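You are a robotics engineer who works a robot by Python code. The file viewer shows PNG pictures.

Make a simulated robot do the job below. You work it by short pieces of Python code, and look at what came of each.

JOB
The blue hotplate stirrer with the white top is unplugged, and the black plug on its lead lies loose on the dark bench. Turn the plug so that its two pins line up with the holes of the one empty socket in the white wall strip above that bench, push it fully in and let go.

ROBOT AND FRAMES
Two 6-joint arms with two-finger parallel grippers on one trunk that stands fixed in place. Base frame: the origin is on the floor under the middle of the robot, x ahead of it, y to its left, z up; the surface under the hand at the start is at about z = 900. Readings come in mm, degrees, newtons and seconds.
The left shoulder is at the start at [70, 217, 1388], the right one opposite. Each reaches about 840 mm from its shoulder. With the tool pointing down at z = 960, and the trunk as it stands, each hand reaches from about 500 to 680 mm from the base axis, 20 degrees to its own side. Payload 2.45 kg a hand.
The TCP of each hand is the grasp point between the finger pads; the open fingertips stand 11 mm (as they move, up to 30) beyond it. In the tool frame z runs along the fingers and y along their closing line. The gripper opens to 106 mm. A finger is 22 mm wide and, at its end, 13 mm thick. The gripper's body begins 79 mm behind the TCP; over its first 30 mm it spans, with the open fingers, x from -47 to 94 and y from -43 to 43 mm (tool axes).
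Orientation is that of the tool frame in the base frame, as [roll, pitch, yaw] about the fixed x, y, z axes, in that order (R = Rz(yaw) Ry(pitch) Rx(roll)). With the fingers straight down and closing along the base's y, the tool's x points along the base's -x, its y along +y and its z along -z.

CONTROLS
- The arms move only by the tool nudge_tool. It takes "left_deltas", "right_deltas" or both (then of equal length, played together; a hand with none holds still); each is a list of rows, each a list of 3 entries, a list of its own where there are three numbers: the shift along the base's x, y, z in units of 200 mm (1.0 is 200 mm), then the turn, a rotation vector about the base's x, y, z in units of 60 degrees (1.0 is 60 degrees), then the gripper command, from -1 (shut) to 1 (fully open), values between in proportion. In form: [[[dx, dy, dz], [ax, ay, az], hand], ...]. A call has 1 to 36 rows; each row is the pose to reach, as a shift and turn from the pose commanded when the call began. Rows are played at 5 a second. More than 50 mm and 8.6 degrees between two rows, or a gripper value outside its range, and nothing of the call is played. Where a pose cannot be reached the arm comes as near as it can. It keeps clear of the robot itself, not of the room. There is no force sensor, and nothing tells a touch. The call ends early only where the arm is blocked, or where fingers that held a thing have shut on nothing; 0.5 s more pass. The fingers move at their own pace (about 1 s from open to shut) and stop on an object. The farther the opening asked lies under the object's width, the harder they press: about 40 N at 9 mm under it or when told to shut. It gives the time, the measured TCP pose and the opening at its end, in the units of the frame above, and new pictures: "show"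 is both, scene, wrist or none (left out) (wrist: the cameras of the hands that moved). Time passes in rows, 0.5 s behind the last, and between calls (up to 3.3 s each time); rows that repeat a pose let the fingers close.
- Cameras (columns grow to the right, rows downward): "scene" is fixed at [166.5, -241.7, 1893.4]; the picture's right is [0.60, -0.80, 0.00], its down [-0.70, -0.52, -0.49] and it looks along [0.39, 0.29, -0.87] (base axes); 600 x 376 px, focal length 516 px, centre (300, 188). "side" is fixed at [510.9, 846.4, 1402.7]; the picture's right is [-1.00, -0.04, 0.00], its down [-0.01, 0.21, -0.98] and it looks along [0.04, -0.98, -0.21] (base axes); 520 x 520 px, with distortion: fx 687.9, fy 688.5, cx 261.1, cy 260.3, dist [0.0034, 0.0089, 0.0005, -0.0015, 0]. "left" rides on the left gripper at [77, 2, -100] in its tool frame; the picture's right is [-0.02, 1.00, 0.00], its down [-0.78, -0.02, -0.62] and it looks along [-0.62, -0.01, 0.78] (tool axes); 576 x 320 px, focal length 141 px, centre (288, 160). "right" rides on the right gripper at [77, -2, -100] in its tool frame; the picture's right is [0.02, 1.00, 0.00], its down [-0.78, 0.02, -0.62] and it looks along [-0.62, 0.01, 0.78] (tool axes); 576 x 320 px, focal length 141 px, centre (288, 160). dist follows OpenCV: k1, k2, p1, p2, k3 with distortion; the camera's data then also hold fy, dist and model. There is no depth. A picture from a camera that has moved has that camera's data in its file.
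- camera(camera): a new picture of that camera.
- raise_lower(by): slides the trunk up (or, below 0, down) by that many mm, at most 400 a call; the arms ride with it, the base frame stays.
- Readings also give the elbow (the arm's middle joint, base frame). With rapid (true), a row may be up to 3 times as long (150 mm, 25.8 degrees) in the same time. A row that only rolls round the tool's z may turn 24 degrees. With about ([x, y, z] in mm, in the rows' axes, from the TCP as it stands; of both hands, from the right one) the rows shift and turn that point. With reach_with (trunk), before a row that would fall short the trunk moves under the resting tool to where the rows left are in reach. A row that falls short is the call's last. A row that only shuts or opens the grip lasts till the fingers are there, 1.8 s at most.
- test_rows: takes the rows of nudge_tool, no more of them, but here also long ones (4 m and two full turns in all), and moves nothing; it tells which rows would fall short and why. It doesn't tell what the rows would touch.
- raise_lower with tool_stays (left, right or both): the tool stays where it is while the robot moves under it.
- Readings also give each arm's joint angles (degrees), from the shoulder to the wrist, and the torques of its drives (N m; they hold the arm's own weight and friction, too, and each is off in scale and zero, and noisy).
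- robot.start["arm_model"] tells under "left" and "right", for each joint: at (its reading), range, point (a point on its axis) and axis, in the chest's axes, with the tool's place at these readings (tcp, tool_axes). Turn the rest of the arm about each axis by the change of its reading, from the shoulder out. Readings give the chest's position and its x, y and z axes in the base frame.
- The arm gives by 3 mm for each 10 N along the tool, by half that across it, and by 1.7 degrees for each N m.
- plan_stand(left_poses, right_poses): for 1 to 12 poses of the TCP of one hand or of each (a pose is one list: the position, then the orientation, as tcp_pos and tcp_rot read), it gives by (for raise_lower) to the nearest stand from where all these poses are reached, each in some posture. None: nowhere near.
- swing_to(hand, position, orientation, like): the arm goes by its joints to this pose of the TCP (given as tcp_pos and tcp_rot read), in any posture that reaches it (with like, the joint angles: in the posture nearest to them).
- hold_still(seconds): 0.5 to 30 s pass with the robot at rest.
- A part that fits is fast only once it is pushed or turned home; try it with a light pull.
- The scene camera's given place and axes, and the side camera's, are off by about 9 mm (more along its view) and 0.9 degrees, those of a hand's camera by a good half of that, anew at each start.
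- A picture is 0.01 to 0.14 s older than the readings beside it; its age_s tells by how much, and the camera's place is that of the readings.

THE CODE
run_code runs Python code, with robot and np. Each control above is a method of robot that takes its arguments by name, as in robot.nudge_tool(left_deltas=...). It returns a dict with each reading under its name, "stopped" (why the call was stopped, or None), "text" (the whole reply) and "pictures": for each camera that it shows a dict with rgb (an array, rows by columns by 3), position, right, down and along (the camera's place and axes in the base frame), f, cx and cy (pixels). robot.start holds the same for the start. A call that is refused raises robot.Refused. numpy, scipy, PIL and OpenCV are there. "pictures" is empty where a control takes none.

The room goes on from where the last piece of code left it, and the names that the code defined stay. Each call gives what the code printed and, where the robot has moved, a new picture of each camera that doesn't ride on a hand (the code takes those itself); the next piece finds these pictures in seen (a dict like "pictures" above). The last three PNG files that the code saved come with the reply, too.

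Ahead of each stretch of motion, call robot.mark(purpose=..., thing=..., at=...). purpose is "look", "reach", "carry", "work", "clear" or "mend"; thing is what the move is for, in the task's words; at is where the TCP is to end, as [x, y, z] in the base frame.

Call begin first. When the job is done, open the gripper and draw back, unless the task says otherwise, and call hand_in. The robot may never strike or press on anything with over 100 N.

Request:
begin()

```text
The code runs in /workdir/runs/start0.
t: 0.0
left_tcp_pos: [402.5, 337.3, 1360.0]
left_tcp_rot: [180.0, -0.1, 180.0]
left_width: 106.1
left_joint angles: [3.6, 144.4, 0.0, 111.5, 143.2, -76.1, 12.7]
left_joint torques: [8.11, 6.94, 0.26, -4.88, 0.09, -0.07, -0.11]
left_elbow: [84.5, 387.8, 1633.1]
right_tcp_pos: [387.1, -323.0, 1362.1]
right_tcp_rot: [-179.9, 0.0, -180.0]
right_width: 106.0
right_joint angles: [6.7, 145.3, 0.0, 115.2, 144.3, -75.9, 14.5]
right_joint torques: [6.65, 6.42, 0.08, -6.17, 0.05, -0.01, -0.09]
right_elbow: [68.3, -386.0, 1636.5]
trunk travel left (down, up): [-861.0, 79.0]
chest position: [2.3, -0.0, 1387.2]
chest axes: [[1.0, 0.0, -0.0019], [0.0, 1.0, 0.0], [0.0019, 0.0, 1.0]]
at 0 s; pictures: scene, side
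```

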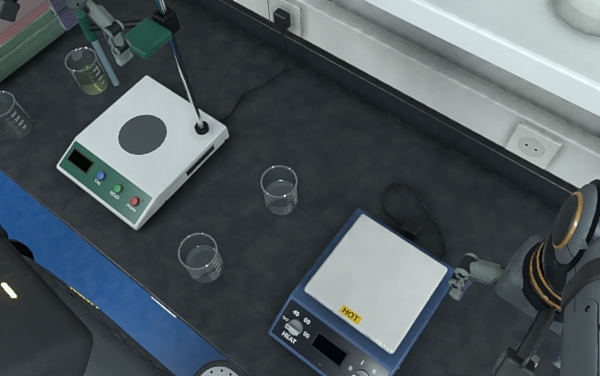

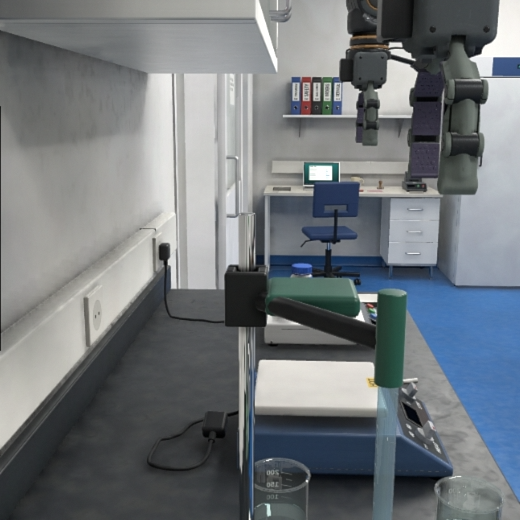

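```python
from PIL import Image
import cv2, json
print(robot.start.keys())
print(robot.start['arm_model'])
P={}
for c in ['scene','side','left','right']:
    r=robot.camera(camera=c)
    P[c]=r['pictures'][c]
    print(c,{k:v for k,v in P[c].items() if k!='rgb'})
def save(img,name,box=None,s=3):
    if box is not None:
        x0,y0,x1,y1=box; img=img[y0:y1,x0:x1]
    im=cv2.resize(img,None,fx=s,fy=s,interpolation=cv2.INTER_CUBIC)
    Image.fromarray(im).save(name)
save(P['scene']['rgb'],'a.png',s=2.5)
save(P['side']['rgb'],'b.png',s=2)
save(P['right']['rgb'],'c.png',s=2.5)
```

```text
dict_keys(['stopped', 'text', 't', 'left_tcp_pos', 'left_tcp_rot', 'left_width', 'left_joint angles', 'left_joint torques', 'left_elbow', 'right_tcp_pos', 'right_tcp_rot', 'right_width', 'right_joint angles', 'right_joint torques', 'right_elbow', 'trunk travel left (down, up)', 'chest position', 'chest axes', 'pictures', 'arm_model'])
{'left': {'at': [3.58, 144.36, 0.0, 111.49, 143.21, -76.12, 12.69], 'range': [[-66.0, 170.0], [-23.0, 147.0], [0.0, 0.0], [2.0, 144.0], [-164.0, 164.0], [-115.0, 55.0], [-172.0, 172.0]], 'point': [[67.3, 147.6, 0.6], [67.3, 216.6, 0.6], [62.6, 268.6, 73.0], [81.3, 390.0, 243.9], [188.4, 384.0, 242.4], [396.2, 337.2, 190.4], [396.3, 337.2, 135.4]], 'axis': [[0.0, -1.0, 0.0], [0.9979, 0.0, 0.0644], [0.0, 0.0, 0.0], [0.0375, 0.8128, -0.5814], [-0.9477, 0.2134, 0.2371], [-0.2198, -0.9755, -0.0006], [-0.0029, 0.0001, 1.0]], 'slides': [False, False, False, False, False, False, False], 'tcp': [396.8, 337.2, -26.6], 'tool_axes': [[-1.0, 0.0001, -0.0029], [0.0001, 1.0, -0.0001], [0.0029, -0.0001, -1.0]]}, 'right': {'at': [6.69, 145.3, 0.0, 115.19, 144.33, -75.95, 14.48], 'range': [[-66.0, 170.0], [-23.0, 147.0], [0.0, 0.0], [2.0, 144.0], [-164.0, 164.0], [-115.0, 55.0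], [-172.0, 172.0]], 'point': [[67.3, -147.7, 0.6], [67.3, -216.7, 0.6], [58.6, -267.6, 73.4], [67.7, -386.2, 247.0], [174.6, -376.4, 245.5], [380.7, -323.3, 192.8], [380.8, -323.3, 137.8]], 'axis': [[0.0, -1.0, 0.0], [-0.993, 0.0, -0.1184], [0.0, 0.0, 0.0], [-0.0674, 0.8221, 0.5654], [0.9399, 0.2424, -0.2403], [0.2499, -0.9683, 0.0008], [0.0027, -0.0002, -1.0]], 'slides': [False, False, False, False, False, False, False], 'tcp': [381.2, -323.3, -24.1], 'tool_axes': [[-1.0, 0.0001, -0.0027], [0.0001, 1.0, -0.0002], [0.0027, -0.0002, -1.0]]}}
scene {'position': array([ 166.5, -241.7, 1893.4]), 'right': array([ 0.6001, -0.7999,  0.    ]), 'down': array([-0.697 , -0.5229, -0.4906]), 'along': array([ 0.3924,  0.2944, -0.8714]), 'f': 516.5, 'cx': 300.0, 'cy': 188.0, 'age_s': 0.031}
side {'position': array([ 510.9,  846.4, 1402.7]), 'right': array([-0.9991, -0.0413,  0.    ]), 'down': array([-0.0086,  0.2076, -0.9782]), 'along': array([ 0.0404, -0.9773, -0.2078]), 'f': 687.9, 'cx': 261.1, 'cy': 260.3, 'fy': 688.5, 'dist': array([ 0.0034,  0.0089,  0.0005, -0.0015,  0.    ]), 'model': 'radial', 'age_s': 0.028}
left {'position': array([ 326.1,  339.3, 1459.6]), 'right': array([ 2.110e-02,  9.998e-01, -3.000e-04]), 'down': array([ 0.7842, -0.0164,  0.6203]), 'along': array([ 0.6201, -0.0132, -0.7844]), 'f': 141.1, 'cx': 288.0, 'cy': 160.0, 'age_s': 0.019}
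right {'position': array([ 308.1, -324.9, 1463.4]), 'right': array([-0.021 ,  0.9998, -0.    ]), 'down': array([0.7835, 0.0166, 0.6213]), 'along': array([ 0.6211,  0.013 , -0.7836]), 'f': 141.1, 'cx': 288.0, 'cy': 160.0, 'age_s': 0.025}
at 0 s; pictures: a.png, b.png, c.png
```

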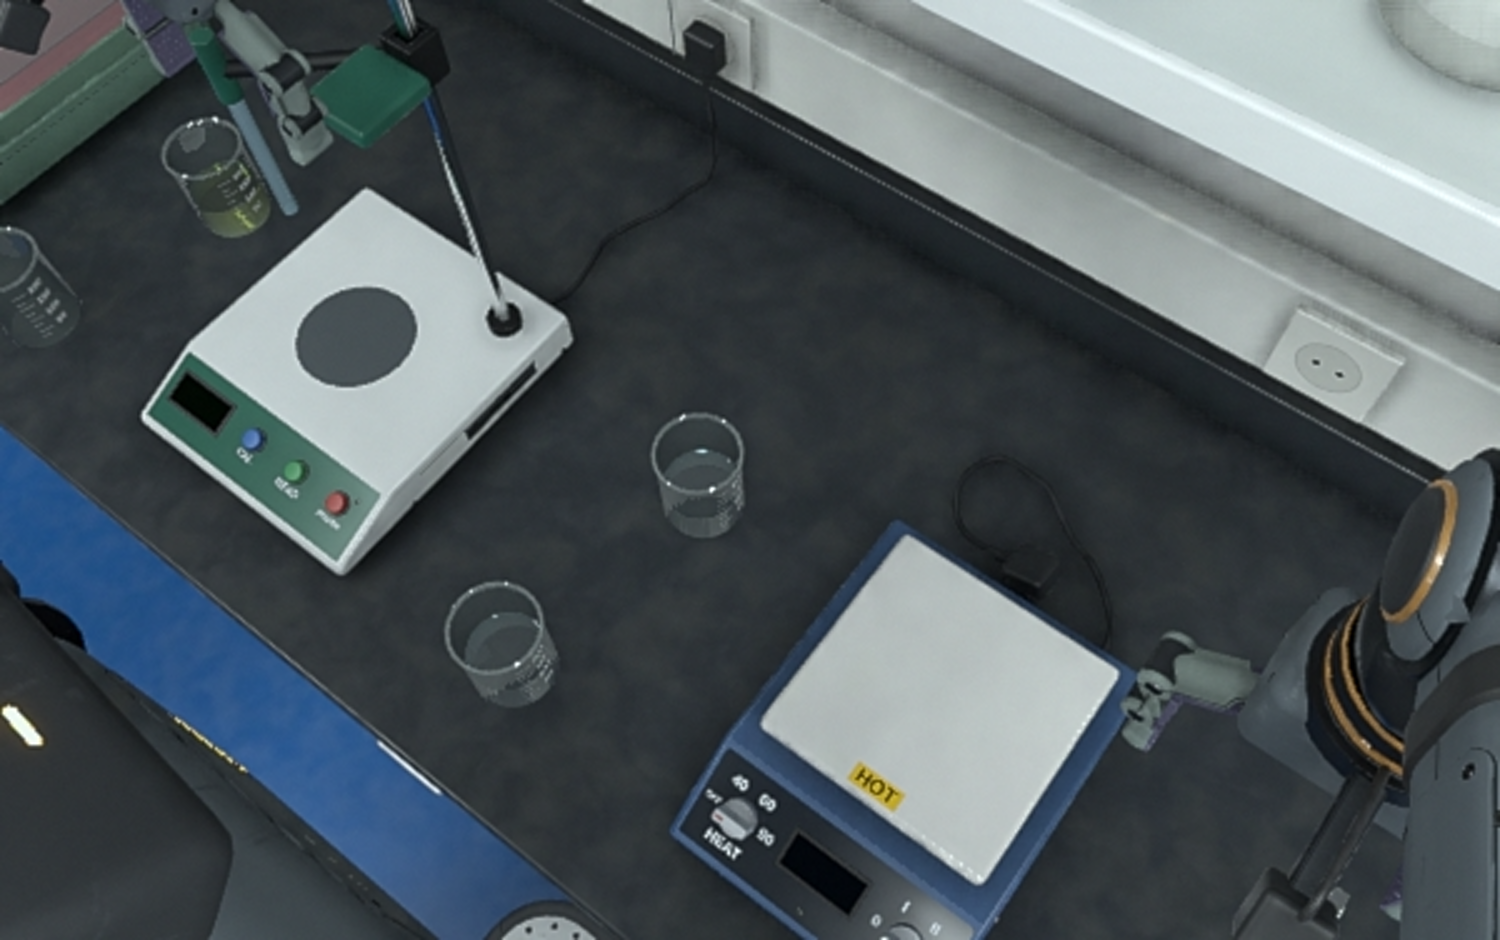

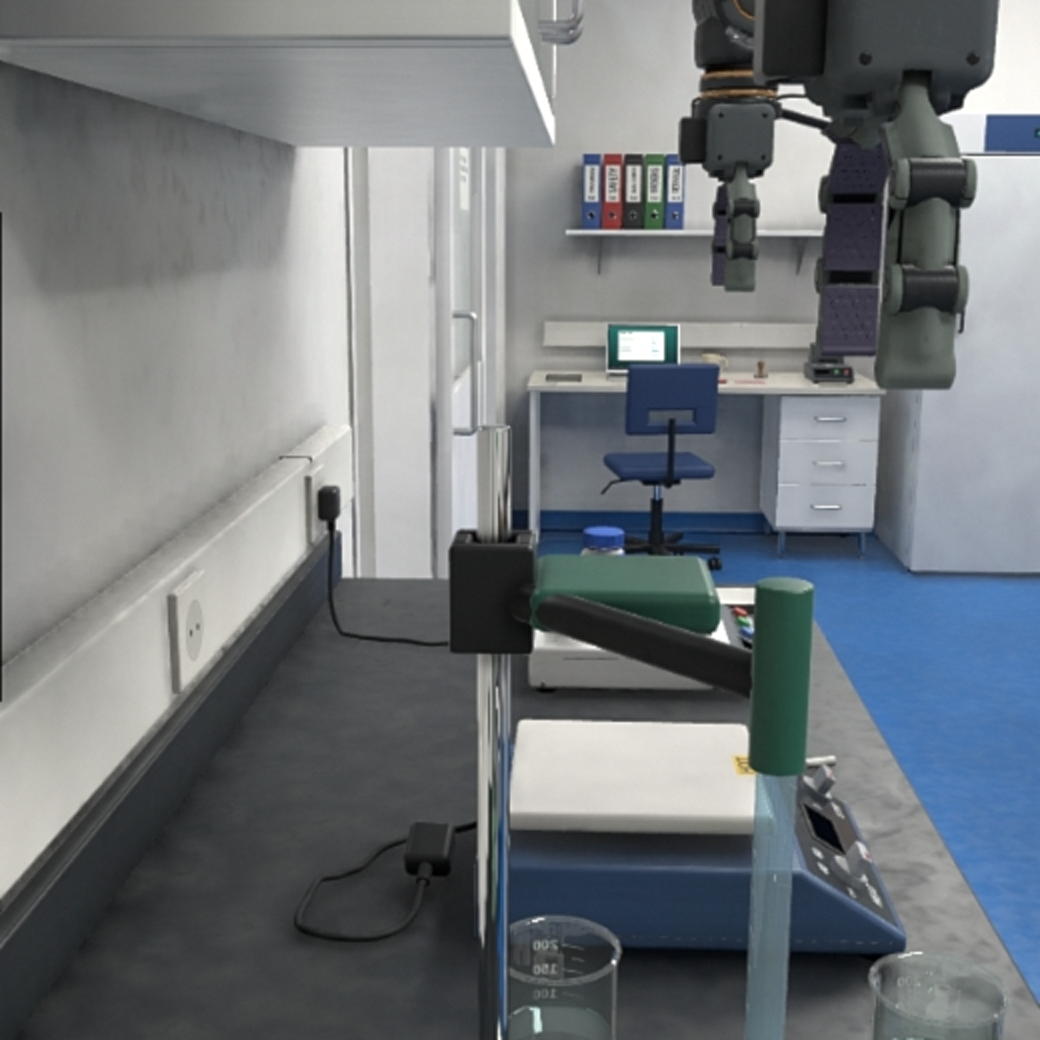

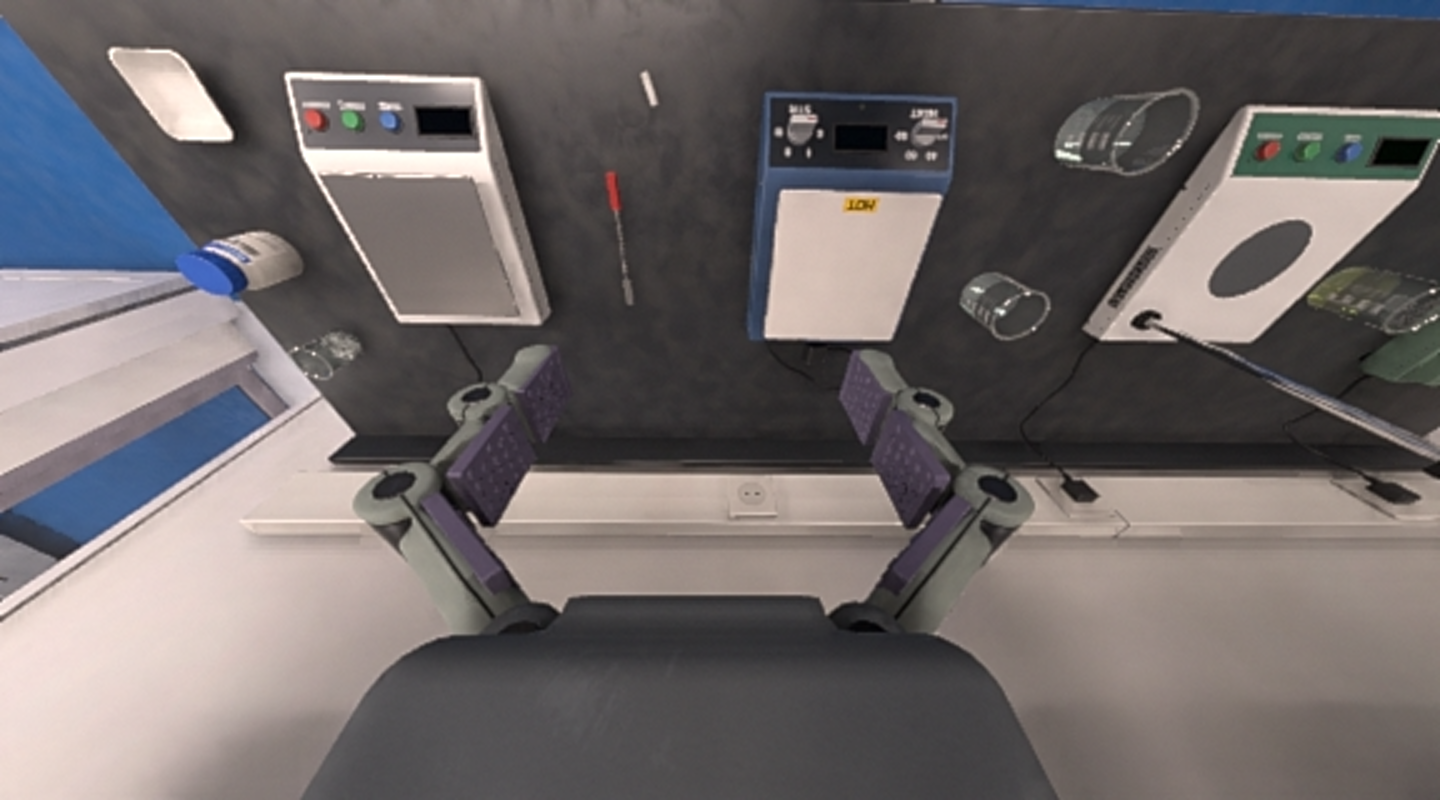

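```python
def avg(c,n=8):
    ims=[]
    for i in range(n):
        r=robot.camera(camera=c); p=r['pictures'][c]; ims.append(p['rgb'].astype(np.float32))
    p=dict(p); p['img']=np.mean(ims,0); return p
def savez(img,name,box,s=10,gain=1,gamma=1,off=0):
    x0,y0,x1,y1=box; im=img[y0:y1,x0:x1].astype(np.float32)
    im=cv2.resize(im,None,fx=s,fy=s,interpolation=cv2.INTER_CUBIC)
    im=(np.clip((im-off)*gain/255,0,1)**gamma*255).astype(np.uint8)
    Image.fromarray(im).save(name)
A={c:avg(c) for c in ['scene','side','left','right']}
print(robot.camera(camera='side')['text'])
savez(A['scene']['img'],'a.png',(370,170,470,270),10,gain=2.5,gamma=0.9)
savez(A['side']['img'],'b.png',(140,390,260,490),10,gain=2.0,gamma=0.9)
savez(A['right']['img'],'c.png',(280,120,370,220),10,gain=1.1,gamma=0.7)
```

```text
taken
at 0 s; pictures: a.png, b.png, c.png
```

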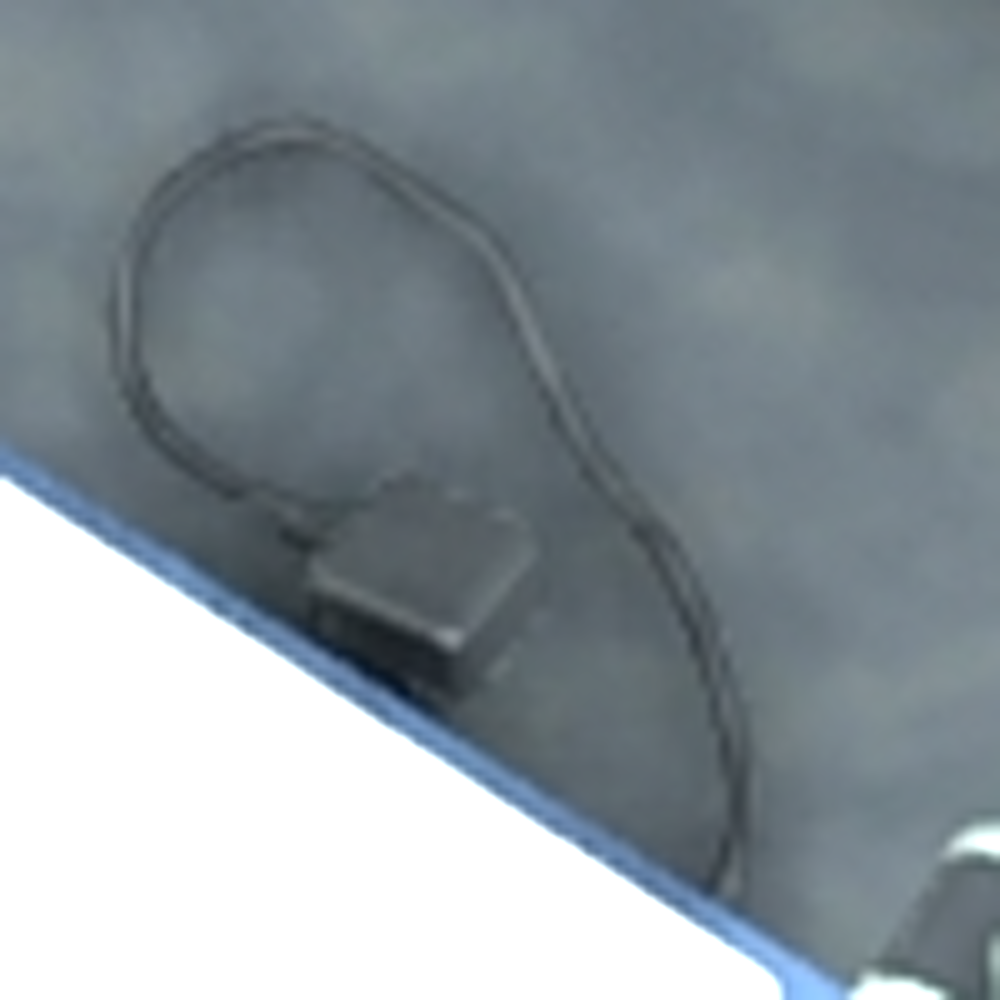

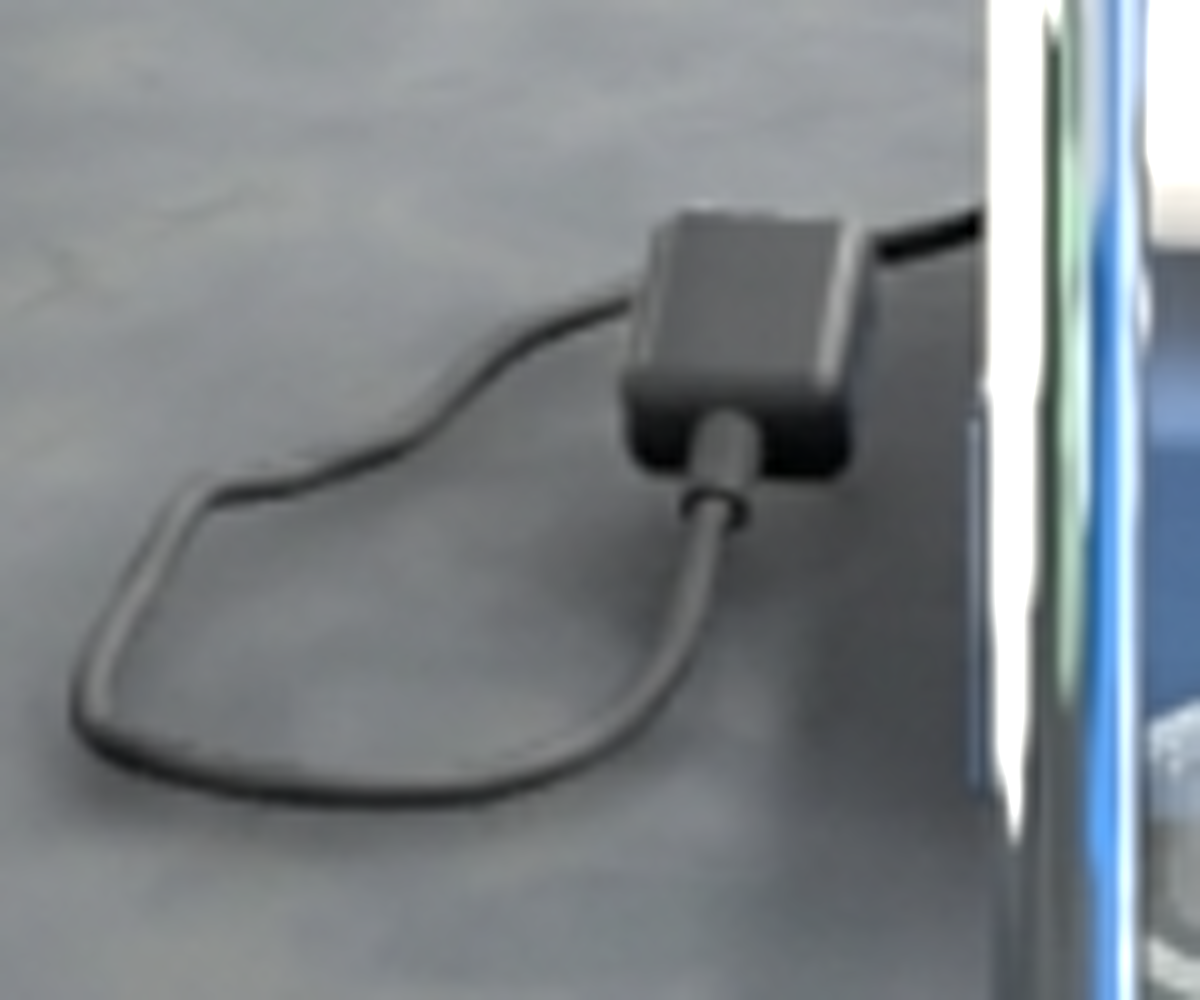

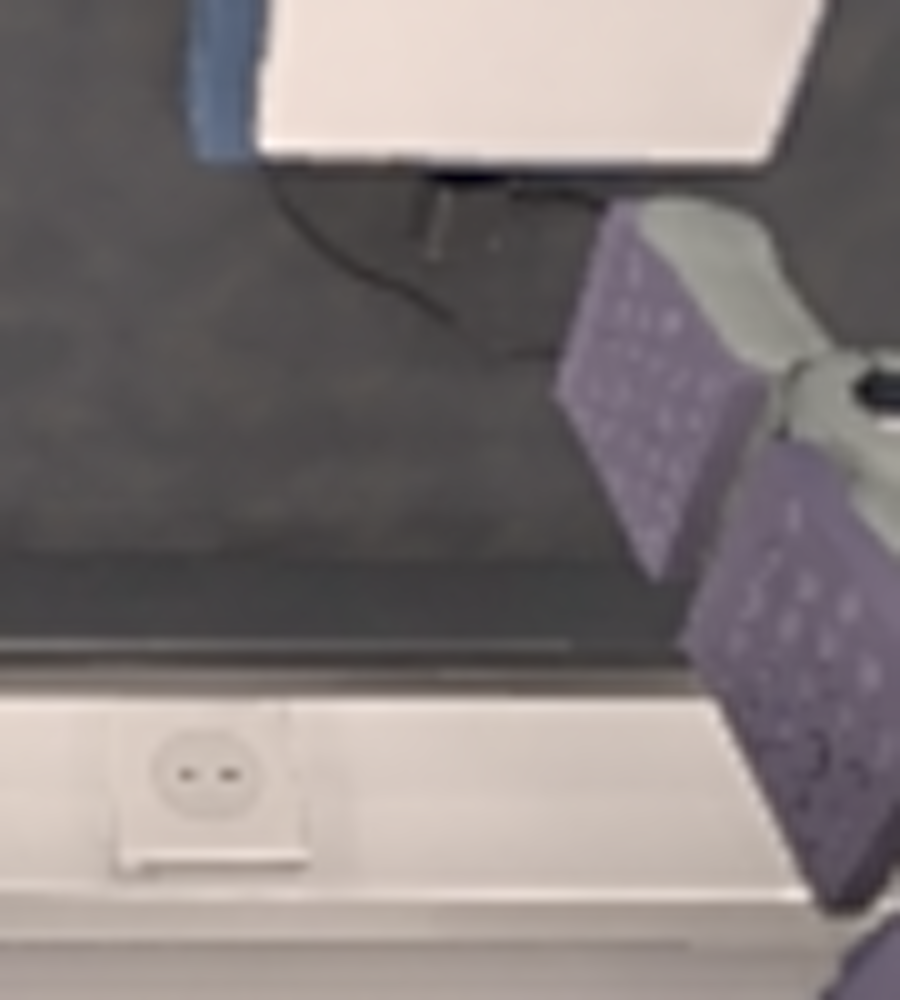

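```python
def tile(items,name):
    ims=[]
    for img,box,s,gain,gamma in items:
        x0,y0,x1,y1=box; im=img[y0:y1,x0:x1].astype(np.float32)
        im=cv2.resize(im,None,fx=s,fy=s,interpolation=cv2.INTER_CUBIC)
        ims.append((np.clip(im*gain/255,0,1)**gamma*255).astype(np.uint8))
    H=max(i.shape[0] for i in ims)
    ims=[np.pad(i,((0,H-i.shape[0]),(0,0),(0,0))) for i in ims]
    Image.fromarray(np.hstack(ims)).save(name)
tile([(A['scene']['img'],(260,0,310,50),14,1.2,0.6),(A['side']['img'],(140,225,190,275),14,1.2,0.6)],'a.png')
tile([(A['scene']['img'],(500,115,570,175),12,1.0,1),(A['side']['img'],(75,280,115,350),12,1.0,1)],'b.png')
savez(A['left']['img'],'c.png',(0,0,576,320),2.5,gain=1.1,gamma=0.7)
```

```text
at 0 s; pictures: a.png, b.png, c.png
```

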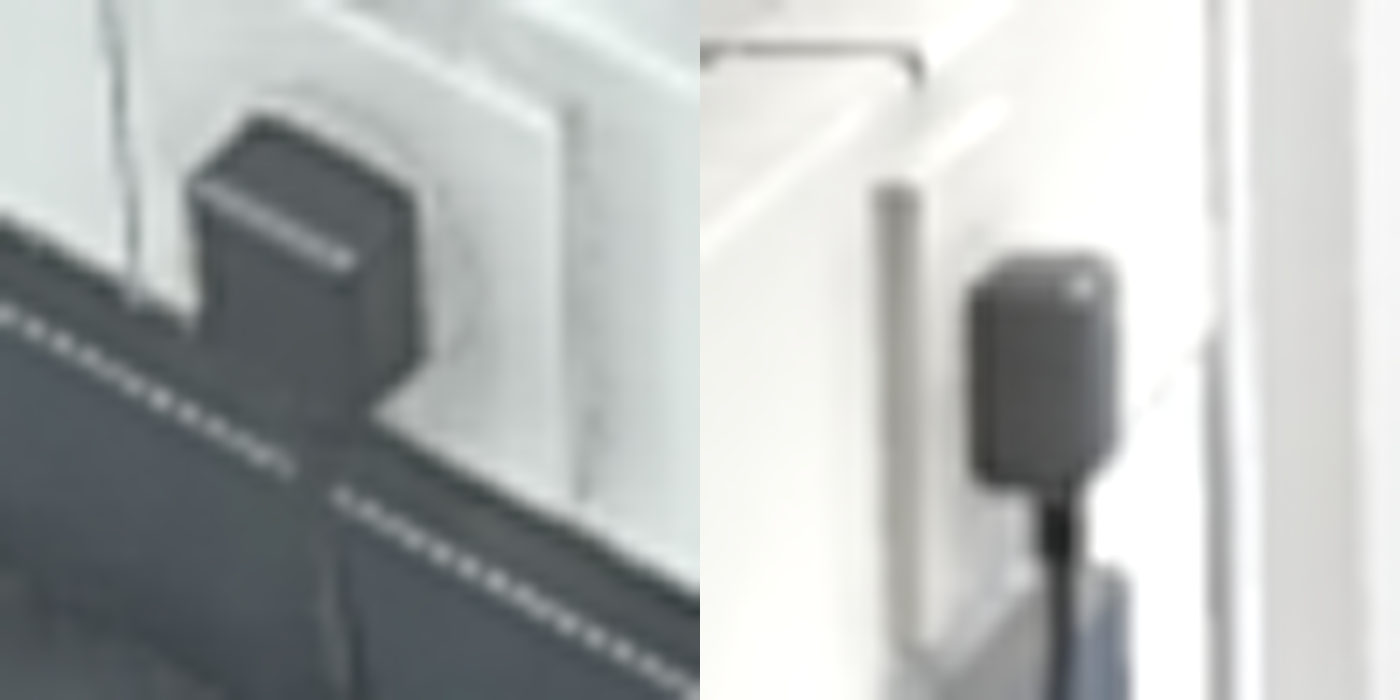

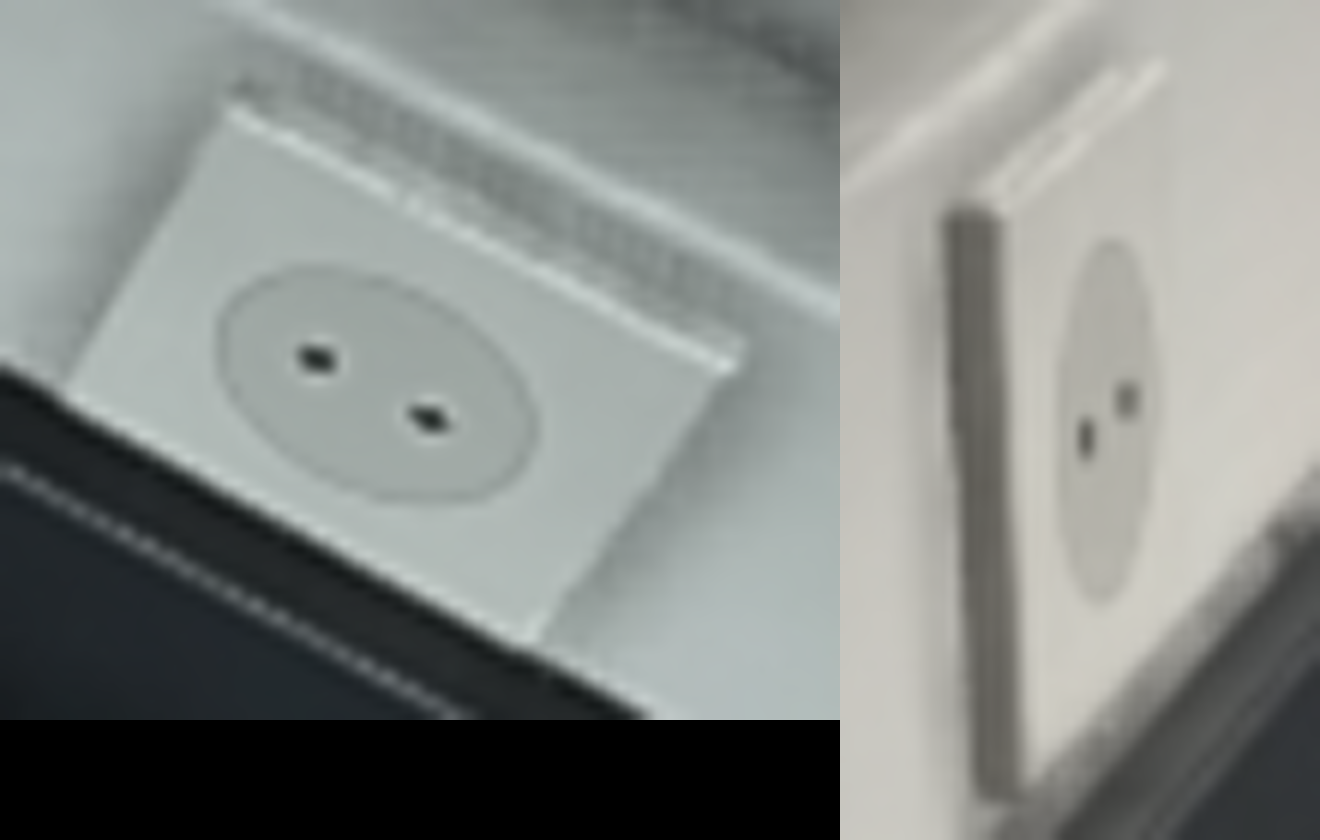

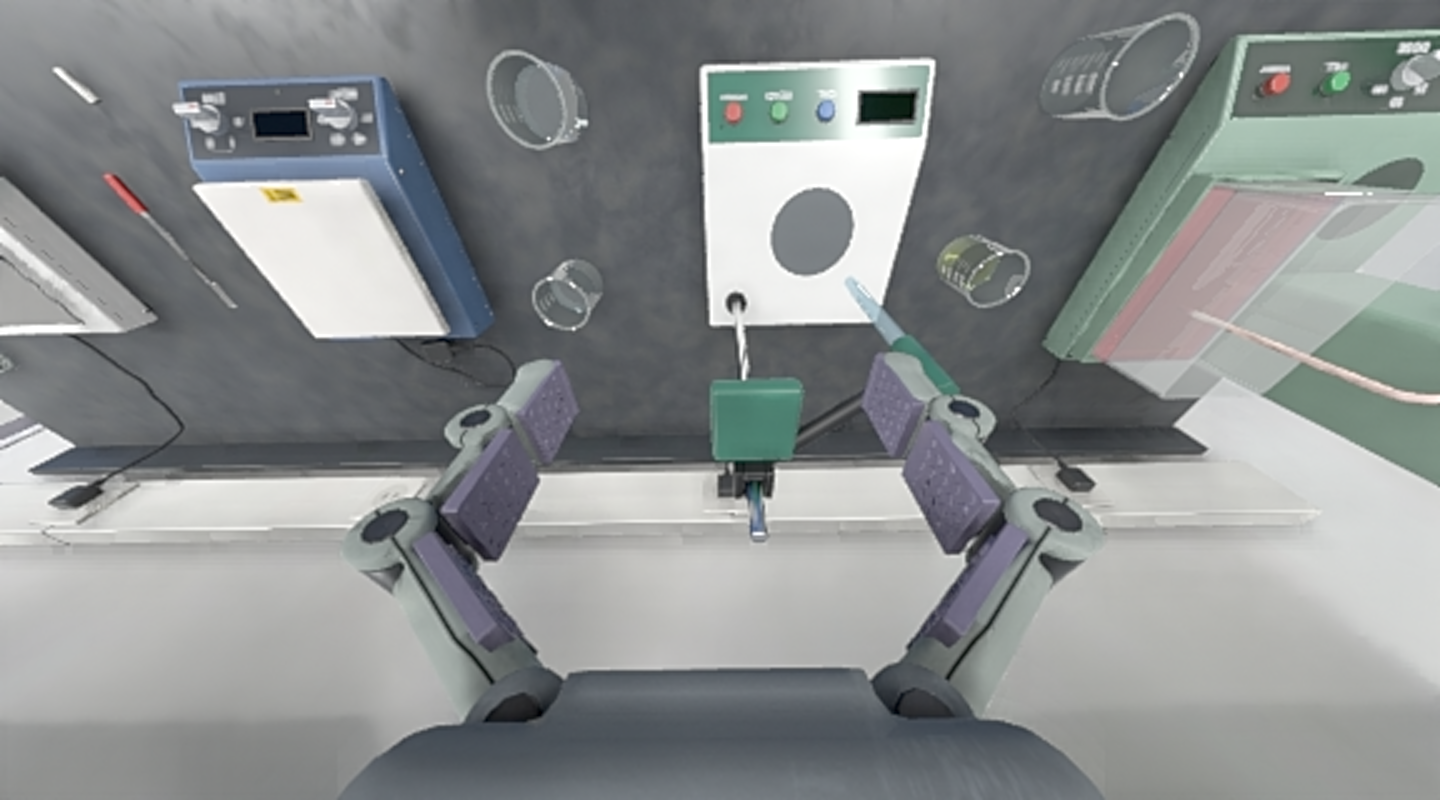

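```python
from scipy.spatial.transform import Rotation as Rot
from scipy.optimize import least_squares
np.set_printoptions(precision=2,suppress=True,linewidth=160)
def Rc(p):
    M=np.array([p['right'],p['down'],p['along']]).T
    U,S,V=np.linalg.svd(M); return U@V
def ray(p,uv):
    x=(uv[0]-p['cx'])/p['f']; y=(uv[1]-p['cy'])/p.get('fy',p['f'])
    if 'dist' in p:
        x,y=cv2.undistortPoints(np.array([[[x,y]]]),np.eye(3),np.array(p['dist']))[0,0]
    d=Rc(p)@np.array([x,y,1]); return np.array(p['position'],float),d/np.linalg.norm(d)
def proj(p,X):
    q=(np.atleast_2d(X)-p['position'])@Rc(p); x=q[:,0]/q[:,2]; y=q[:,1]/q[:,2]
    if 'dist' in p:
        k1,k2,p1,p2,k3=p['dist']; r2=x*x+y*y; c=1+k1*r2+k2*r2*r2
        x,y=x*c+2*p1*x*y+p2*(r2+2*x*x), y*c+p1*(r2+2*y*y)+2*p2*x*y
    o=np.c_[p['cx']+p['f']*x,p['cy']+p.get('fy',p['f'])*y]
    return o if np.ndim(X)>1 else o[0]
def tri(obs):
    M=np.zeros((3,3));b=np.zeros(3)
    for p,uv in obs:
        o,d=ray(p,uv); Q=np.eye(3)-np.outer(d,d); M+=Q; b+=Q@o
    X=np.linalg.solve(M,b)
    return X,[np.round(proj(p,X)-uv,1) for p,uv in obs]
def onp(p,uv,ax,val):
    o,d=ray(p,uv); return o+d*(val-o[ax])/d[ax]
S,D,L,Rr=A['scene'],A['side'],A['left'],A['right']
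print('holeL',tri([(S,(500+317/12,115+359/12)),(D,(75+247/12,280+438/12)),(Rr,(280+22.9,120+77.4))]))
print('holeR',tri([(S,(500+428/12,115+419/12)),(D,(75+287/12,280+399/12)),(Rr,(280+18.7,120+77.4))]))
print('plug top corners')
for a,b in [((310,575),(835,385)),((455,645),(860,222)),((535,535),(665,212)),((395,475),(628,375))]:
    print(tri([(S,(370+a[0]/10,170+a[1]/10)),(D,(140+b[0]/10,390+b[1]/10))]))
print('relief end',tri([(S,(370+25.0,170+49.8)),(D,(140+71.5,390+50.8))]))
print('plate corners')
print(tri([(S,(905/2.5,533/2.5)),(D,(511/2,815/2)),(Rr,(893/2.5,340/2.5)),(L,(443/2.5,335/2.5))]))
print(tri([(S,(1121/2.5,672/2.5)),(D,(518/2,720/2)),(Rr,(765/2.5,338/2.5)),(L,(313/2.5,338/2.5))]))
print(tri([(S,(759/2.5,721/2.5)),(Rr,(943/2.5,195/2.5)),(L,(362/2.5,181/2.5))]))
print(tri([(S,(981/2.5,884/2.5)),(D,(748/2,725/2)),(Rr,(778/2.5,191/2.5)),(L,(193/2.5,185/2.5))]))
print('shelf', onp(D,(555/2,145/2),1,-900),onp(D,(295/2,145/2),0,830))
```

```text
holeL (array([ 842.7 , -250.61, 1075.79]), [array([-7.7,  8.4]), array([-5.4, -2.9]), array([-0.9,  2.3])])
holeR (array([ 842.43, -269.44, 1076.03]), [array([-7.7,  8.4]), array([-5.5, -2.9]), array([-0.9,  2.3])])
plug top corners
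(array([ 626.12, -137.17,  936.79]), [array([-6. ,  7.1]), array([-10.7,  -5.8])])
(array([ 624.67, -169.56,  948.89]), [array([-5.9,  7.1]), array([-10.2,  -5.5])])
(array([ 655.2 , -170.46,  949.7 ]), [array([-5.6,  7. ]), array([-9.8, -5.5])])
(array([ 657.3 , -139.68,  936.35]), [array([-5.4,  6.7]), array([-9.9, -5.5])])
relief end (array([ 641.18, -117.11,  925.3 ]), [array([-5.3,  6.4]), array([-10. ,  -5.4])])
plate corners
(array([ 566.34,  -66.85, 1001.52]), [array([-9.5, 10.1]), array([-6.9, -4.7]), array([-1.4,  2.4]), array([0.7, 1.5])])
(array([ 567.23, -255.49, 1002.55]), [array([-8.6, 10.9]), array([-4.3, -3.6]), array([-0.7,  2.6]), array([1.6, 1.6])])
(array([ 382.1 ,  -66.9 , 1000.91]), [array([-9.5, 10.5]), array([-1.3,  4.9]), array([0.4, 5.1])])
(array([ 377.84, -254.75, 1000.35]), [array([-9.7, 13.7]), array([-6.6, -3.1]), array([0.6, 3.2]), array([1.8, 3.3])])
shelf [ 542.64 -900.   1502.38] [ 830.   -733.29 1493.28]
at 0 s; pictures: none, as the robot has not moved
```

```python
AM=robot.start['arm_model']
chest0=np.array(robot.start['chest position']); CA=np.array(robot.start['chest axes']).T
def fk(q,side='right',dz=0,pts=False):
    m=AM[side]; T=np.eye(4); out=[]
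    for i in range(7):
        a=np.array(m['axis'][i]); p=np.array(m['point'][i])
        out.append(T[:3,:3]@p+T[:3,3])
        if np.linalg.norm(a)<.5: continue
        R=Rot.from_rotvec(a/np.linalg.norm(a)*np.radians(q[i]-m['at'][i])).as_matrix()
        Ti=np.eye(4);Ti[:3,:3]=R;Ti[:3,3]=p-R@p; T=T@Ti
    pos=T[:3,:3]@np.array(m['tcp'])+T[:3,3]; R=T[:3,:3]@np.array(m['tool_axes']).T
    c=chest0+[0,0,dz]
    if pts: return [CA@o+c for o in out]
    return CA@pos+c,CA@R
print(fk(AM['right']['at']), robot.start['right_tcp_pos'])
idx=[0,1,3,4,5,6]
def ik(pos,R,q0,side='right',dz=0):
    rg=np.array(AM[side]['range'])[idx]
    def f(x):
        q=np.zeros(7);q[idx]=x;p,Rq=fk(q,side,dz)
        return np.r_[p-pos,200*Rot.from_matrix(Rq@R.T).as_rotvec()]
    x0=np.clip(np.array(q0)[idx],rg[:,0]+.01,rg[:,1]-.01)
    s=least_squares(f,x0,bounds=(rg[:,0],rg[:,1]),max_nfev=100)
    q=np.zeros(7);q[idx]=s.x; return q,np.linalg.norm(s.fun)
def allik(pos,R,side='right',dz=0,n=25):
    rg=np.array(AM[side]['range']); rs=np.random.RandomState(0); sol=[]
    for k in range(n):
        q,e=ik(pos,R,rs.uniform(rg[:,0],rg[:,1]),side,dz)
        if e<0.5 and not any(np.abs(q-s).max()<3 for s in sol): sol.append(q)
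    return sol
def Rzx(z,x):
    z=np.array(z,float);z/=np.linalg.norm(z);x=np.array(x,float);x-=z*(x@z);x/=np.linalg.norm(x)
    return np.c_[x,np.cross(z,x),z]
c,s=np.cos(np.radians(20)),np.sin(np.radians(20))
for dz in [0,-80,-160]:
    print('dz',dz)
    for nm,pos,R in [('grasp cam+y',[640,-155,930],Rzx([0,0,-1],[0,1,0])),('ins cam below',[828,-260,1076],Rzx([c,0,-s],[0,0,-1])),
                     ('grasp cam-y',[640,-155,930],Rzx([0,0,-1],[0,-1,0])),('ins cam top',[828,-260,1076],Rzx([c,0,-s],[0,0,1]))]:
        for q in allik(np.array(pos),R,dz=dz): print('  ',nm,q.round(0),'elbow',fk(q,dz=dz,pts=True)[3].round(0))
    pl,Rl=fk(AM['left']['at'],'left'); print('  left stays',ik(pl,Rl,AM['left']['at'],'left',dz))
```

```text
(array([ 383.45, -323.3 , 1362.38]), array([[-1.,  0.,  0.],
       [ 0.,  1., -0.],
       [-0., -0., -1.]])) [387.1, -323.0, 1362.1]
dz 0
   grasp cam+y [ 59.  -6.   0.  16.  -3. -75.  96.] elbow [ 338. -187. 1259.]
   grasp cam+y [ 64.  -6.   0.   6.  -3. -70.  96.] elbow [ 349. -187. 1286.]
   ins cam below [ 47.   4.   0.  39.  15. -16. -13.] elbow [ 306. -239. 1206.]
   grasp cam-y [ 59.  -6.   0.  16.  -3. -75. -84.] elbow [ 338. -187. 1259.]
   grasp cam-y [ 64.  -6.   0.   6.  -3. -70. -84.] elbow [ 349. -187. 1285.]
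   ins cam top [ 47.   4.   0.  39.  15. -16. 167.] elbow [ 306. -239. 1206.]
  left stays (array([  3.58, 144.36,   0.  , 111.49, 143.21, -76.12,  12.69]), np.float64(2.356006154908885e-14))
dz -80
   grasp cam+y [ 51.  -6.   0.  45.  -4. -96.  95.] elbow [ 317. -183. 1144.]
   ins cam below [ 46.   5.   0.  55.   9. -30.  -6.] elbow [ 302. -242. 1121.]
   grasp cam-y [ 51.  -6.   0.  45.  -4. -96. -85.] elbow [ 317. -183. 1144.]
  left stays (array([  8.47, 147.  ,   0.  , 102.73, 149.8 , -85.37,   6.74]), np.float64(16.58702377077779))
dz -160
   grasp cam+y [  54.   -7.    0.   54.   -4. -108.   94.] elbow [ 325. -181. 1076.]
   ins cam below [ 50.   5.   0.  62.   7. -42.  -4.] elbow [ 314. -244. 1058.]
   grasp cam-y [  54.   -7.    0.   54.   -4. -108.  -86.] elbow [ 325. -181. 1076.]
  left stays (array([ 11.94, 147.  ,   0.  ,  92.95, 154.38, -93.53,   2.42]), np.float64(45.67583912987658))
at 0 s; pictures: none, as the robot has not moved
```

```python
def pose(r,side='right'):
    return np.array(r[side+'_tcp_pos'],float),Rot.from_euler('xyz',r[side+'_tcp_rot'],degrees=True).as_matrix()
p0,R0=pose(robot.start)
camT=dict(position=R0.T@(Rr['position']-p0),right=R0.T@Rr['right'],down=R0.T@Rr['down'],along=R0.T@Rr['along'],f=141.1,cx=288,cy=160)
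print(camT)
for nm,uv,x in [('j1',(477,398),14),('j1',(927,400),14),('j1 out',(447,405),14),('j1 out',(953,405),14),('j2',(392,485),14),('j2',(997,487),14),('j2 out',(353,497),14),('j2 out',(1033,500),14),('j3',(520,625),14),('j3',(872,625),14),('tip',(557,347),11),('tip',(855,350),11),('pad end',(523,390),11),('pad end',(888,393),11)]:
    print(nm,onp(camT,np.array(uv)/2.5,0,x))
print('probe top',tri([(D,(392,292)),(S,(80,13))]))
print('probe tip',tri([(L,(851/2.5,282/2.5)),(S,(292/2.5,212/2.5))]))
print('head',tri([(L,(800/2.5,382/2.5)),(D,(715/2,597/2)),(S,(312/2.5,92/2.5))]))
savez(S['img'],'a.png',(260,180,480,376),5,gain=1.3,gamma=0.8)
savez(D['img'],'b.png',(320,0,520,210),5,gain=1.3,gamma=0.7)
savez(Rr['img'],'c.png',(130,110,430,270),5,gain=1.1,gamma=0.8)
```

```text
{'position': array([  79.  ,   -2.08, -101.3 ]), 'right': array([ 0.02,  1.  , -0.  ]), 'down': array([-0.78,  0.02, -0.62]), 'along': array([-0.62,  0.01,  0.78]), 'f': 141.1, 'cx': 288, 'cy': 160}
j1 [ 14.   -71.53 -20.12]
j1 [ 14.    62.1  -17.74]
j1 out [ 14.   -78.17 -23.51]
j1 out [ 14.    68.88 -19.97]
j2 [ 14.   -73.51 -51.5 ]
j2 [ 14.    63.37 -50.05]
j2 out [ 14.   -79.43 -54.77]
j2 out [ 14.    69.34 -53.53]
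j3 [ 14.   -33.21 -79.02]
j3 [ 14.    24.53 -78.69]
tip [ 11.   -61.7   15.02]
tip [11.   51.4  16.69]
pad end [ 11.   -62.7  -11.97]
pad end [ 11.    53.9  -10.51]
probe top (array([ 462.99,  438.58, 1301.75]), [array([-24.4,  -7.8]), array([-7.3,  6.1])])
probe tip (array([ 488.5 ,  483.43, 1068.  ]), [array([-1.1,  6.2]), array([-5.4,  6.3])])
head (array([ 475.41,  379.16, 1273.48]), [array([-6.5,  7.8]), array([-18.3,   4.2]), array([-15.2,   6.9])])
at 0 s; pictures: a.png, b.png, c.png
```

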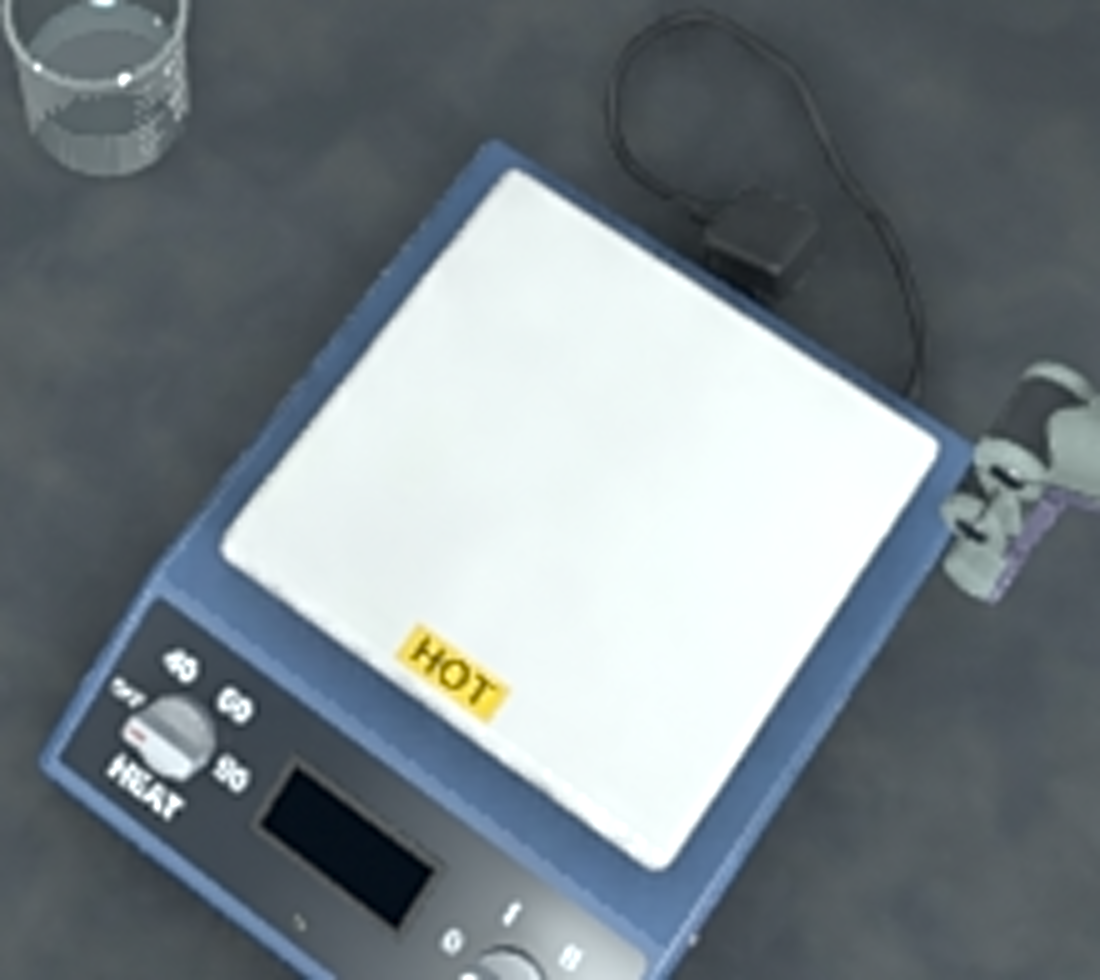

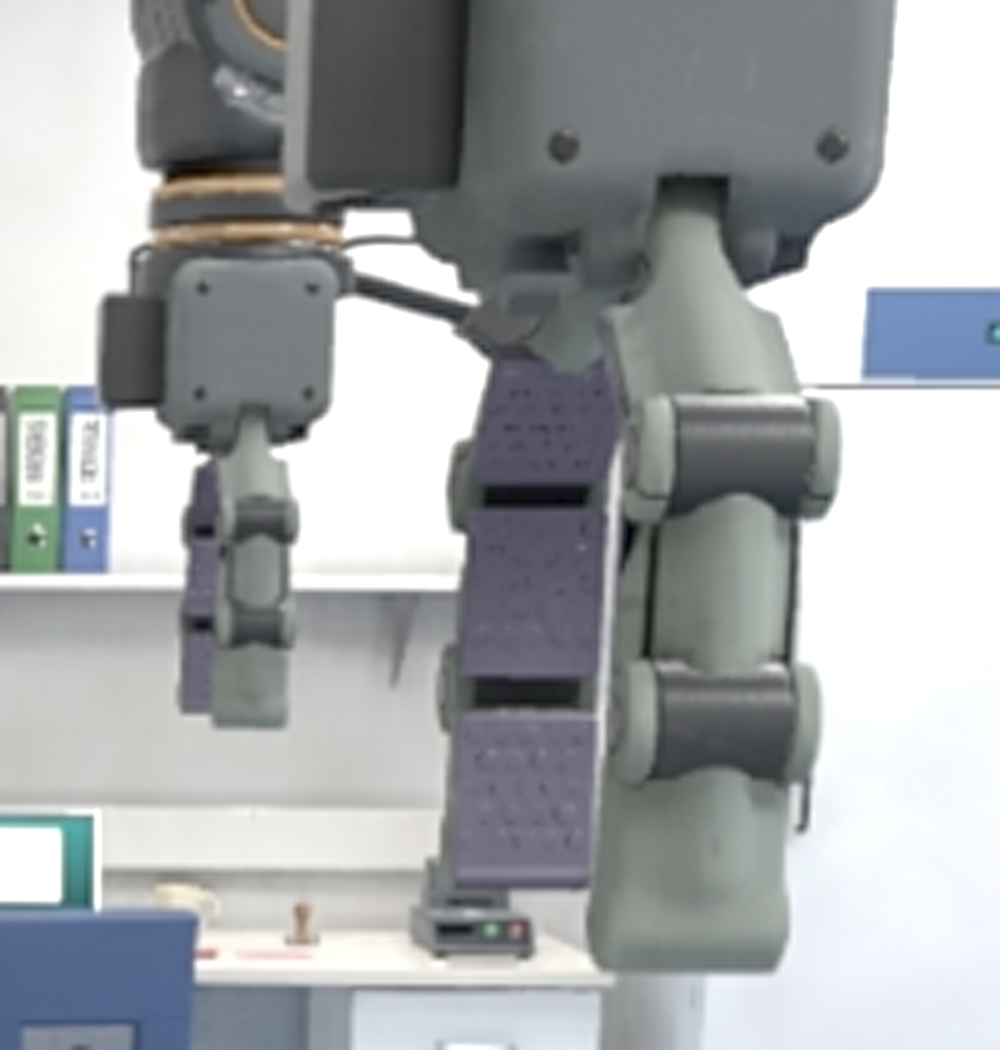

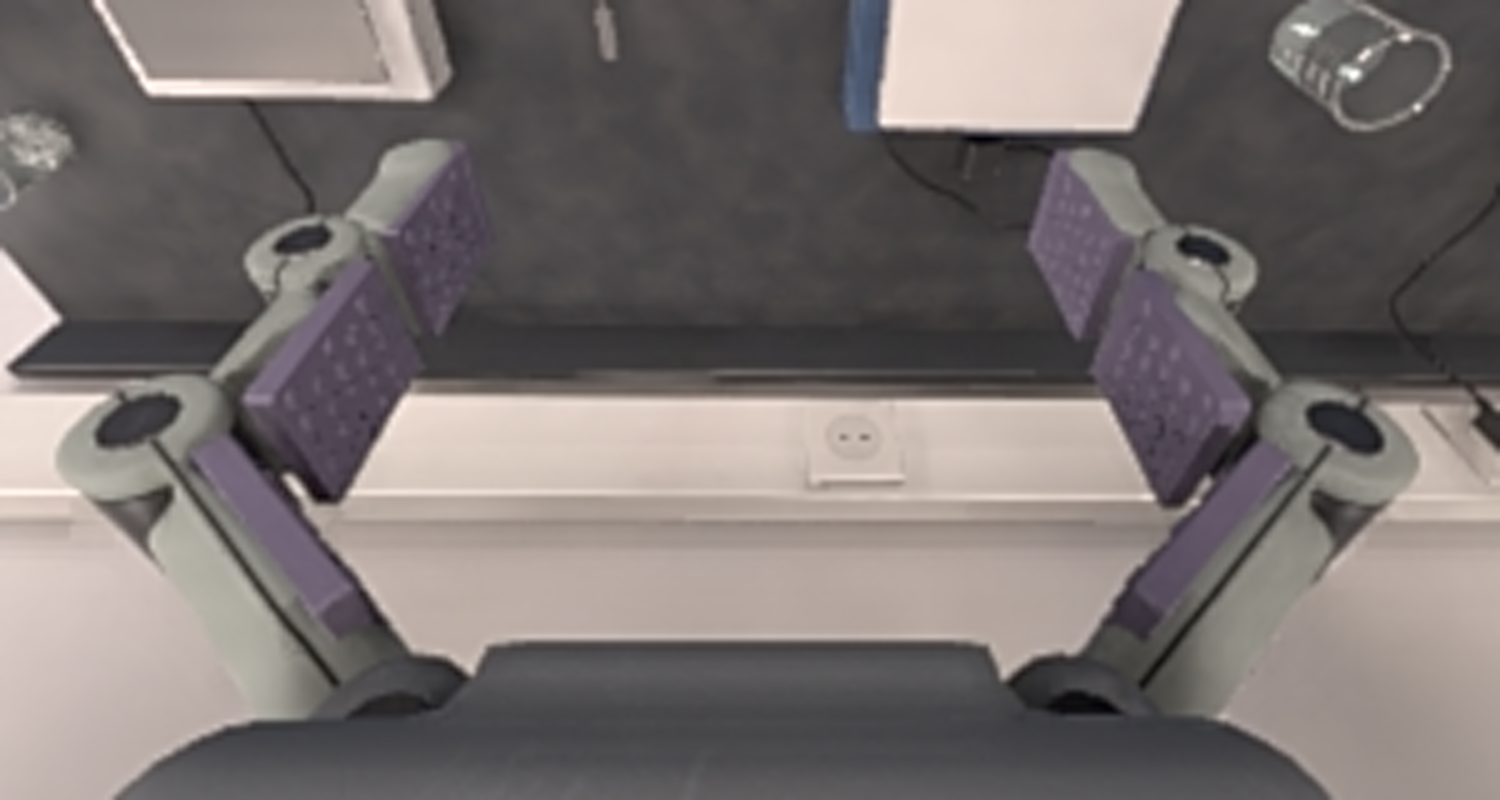

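```python
savez(Rr['img'],'a.png',(280,20,576,220),5,gain=1.0,gamma=0.8)
savez(L['img'],'b.png',(50,10,390,230),4.5,gain=1.0,gamma=0.9)
savez(S['img'],'c.png',(30,0,320,250),5,gain=1.1,gamma=0.8)
```

```text
at 0 s; pictures: a.png, b.png, c.png
```

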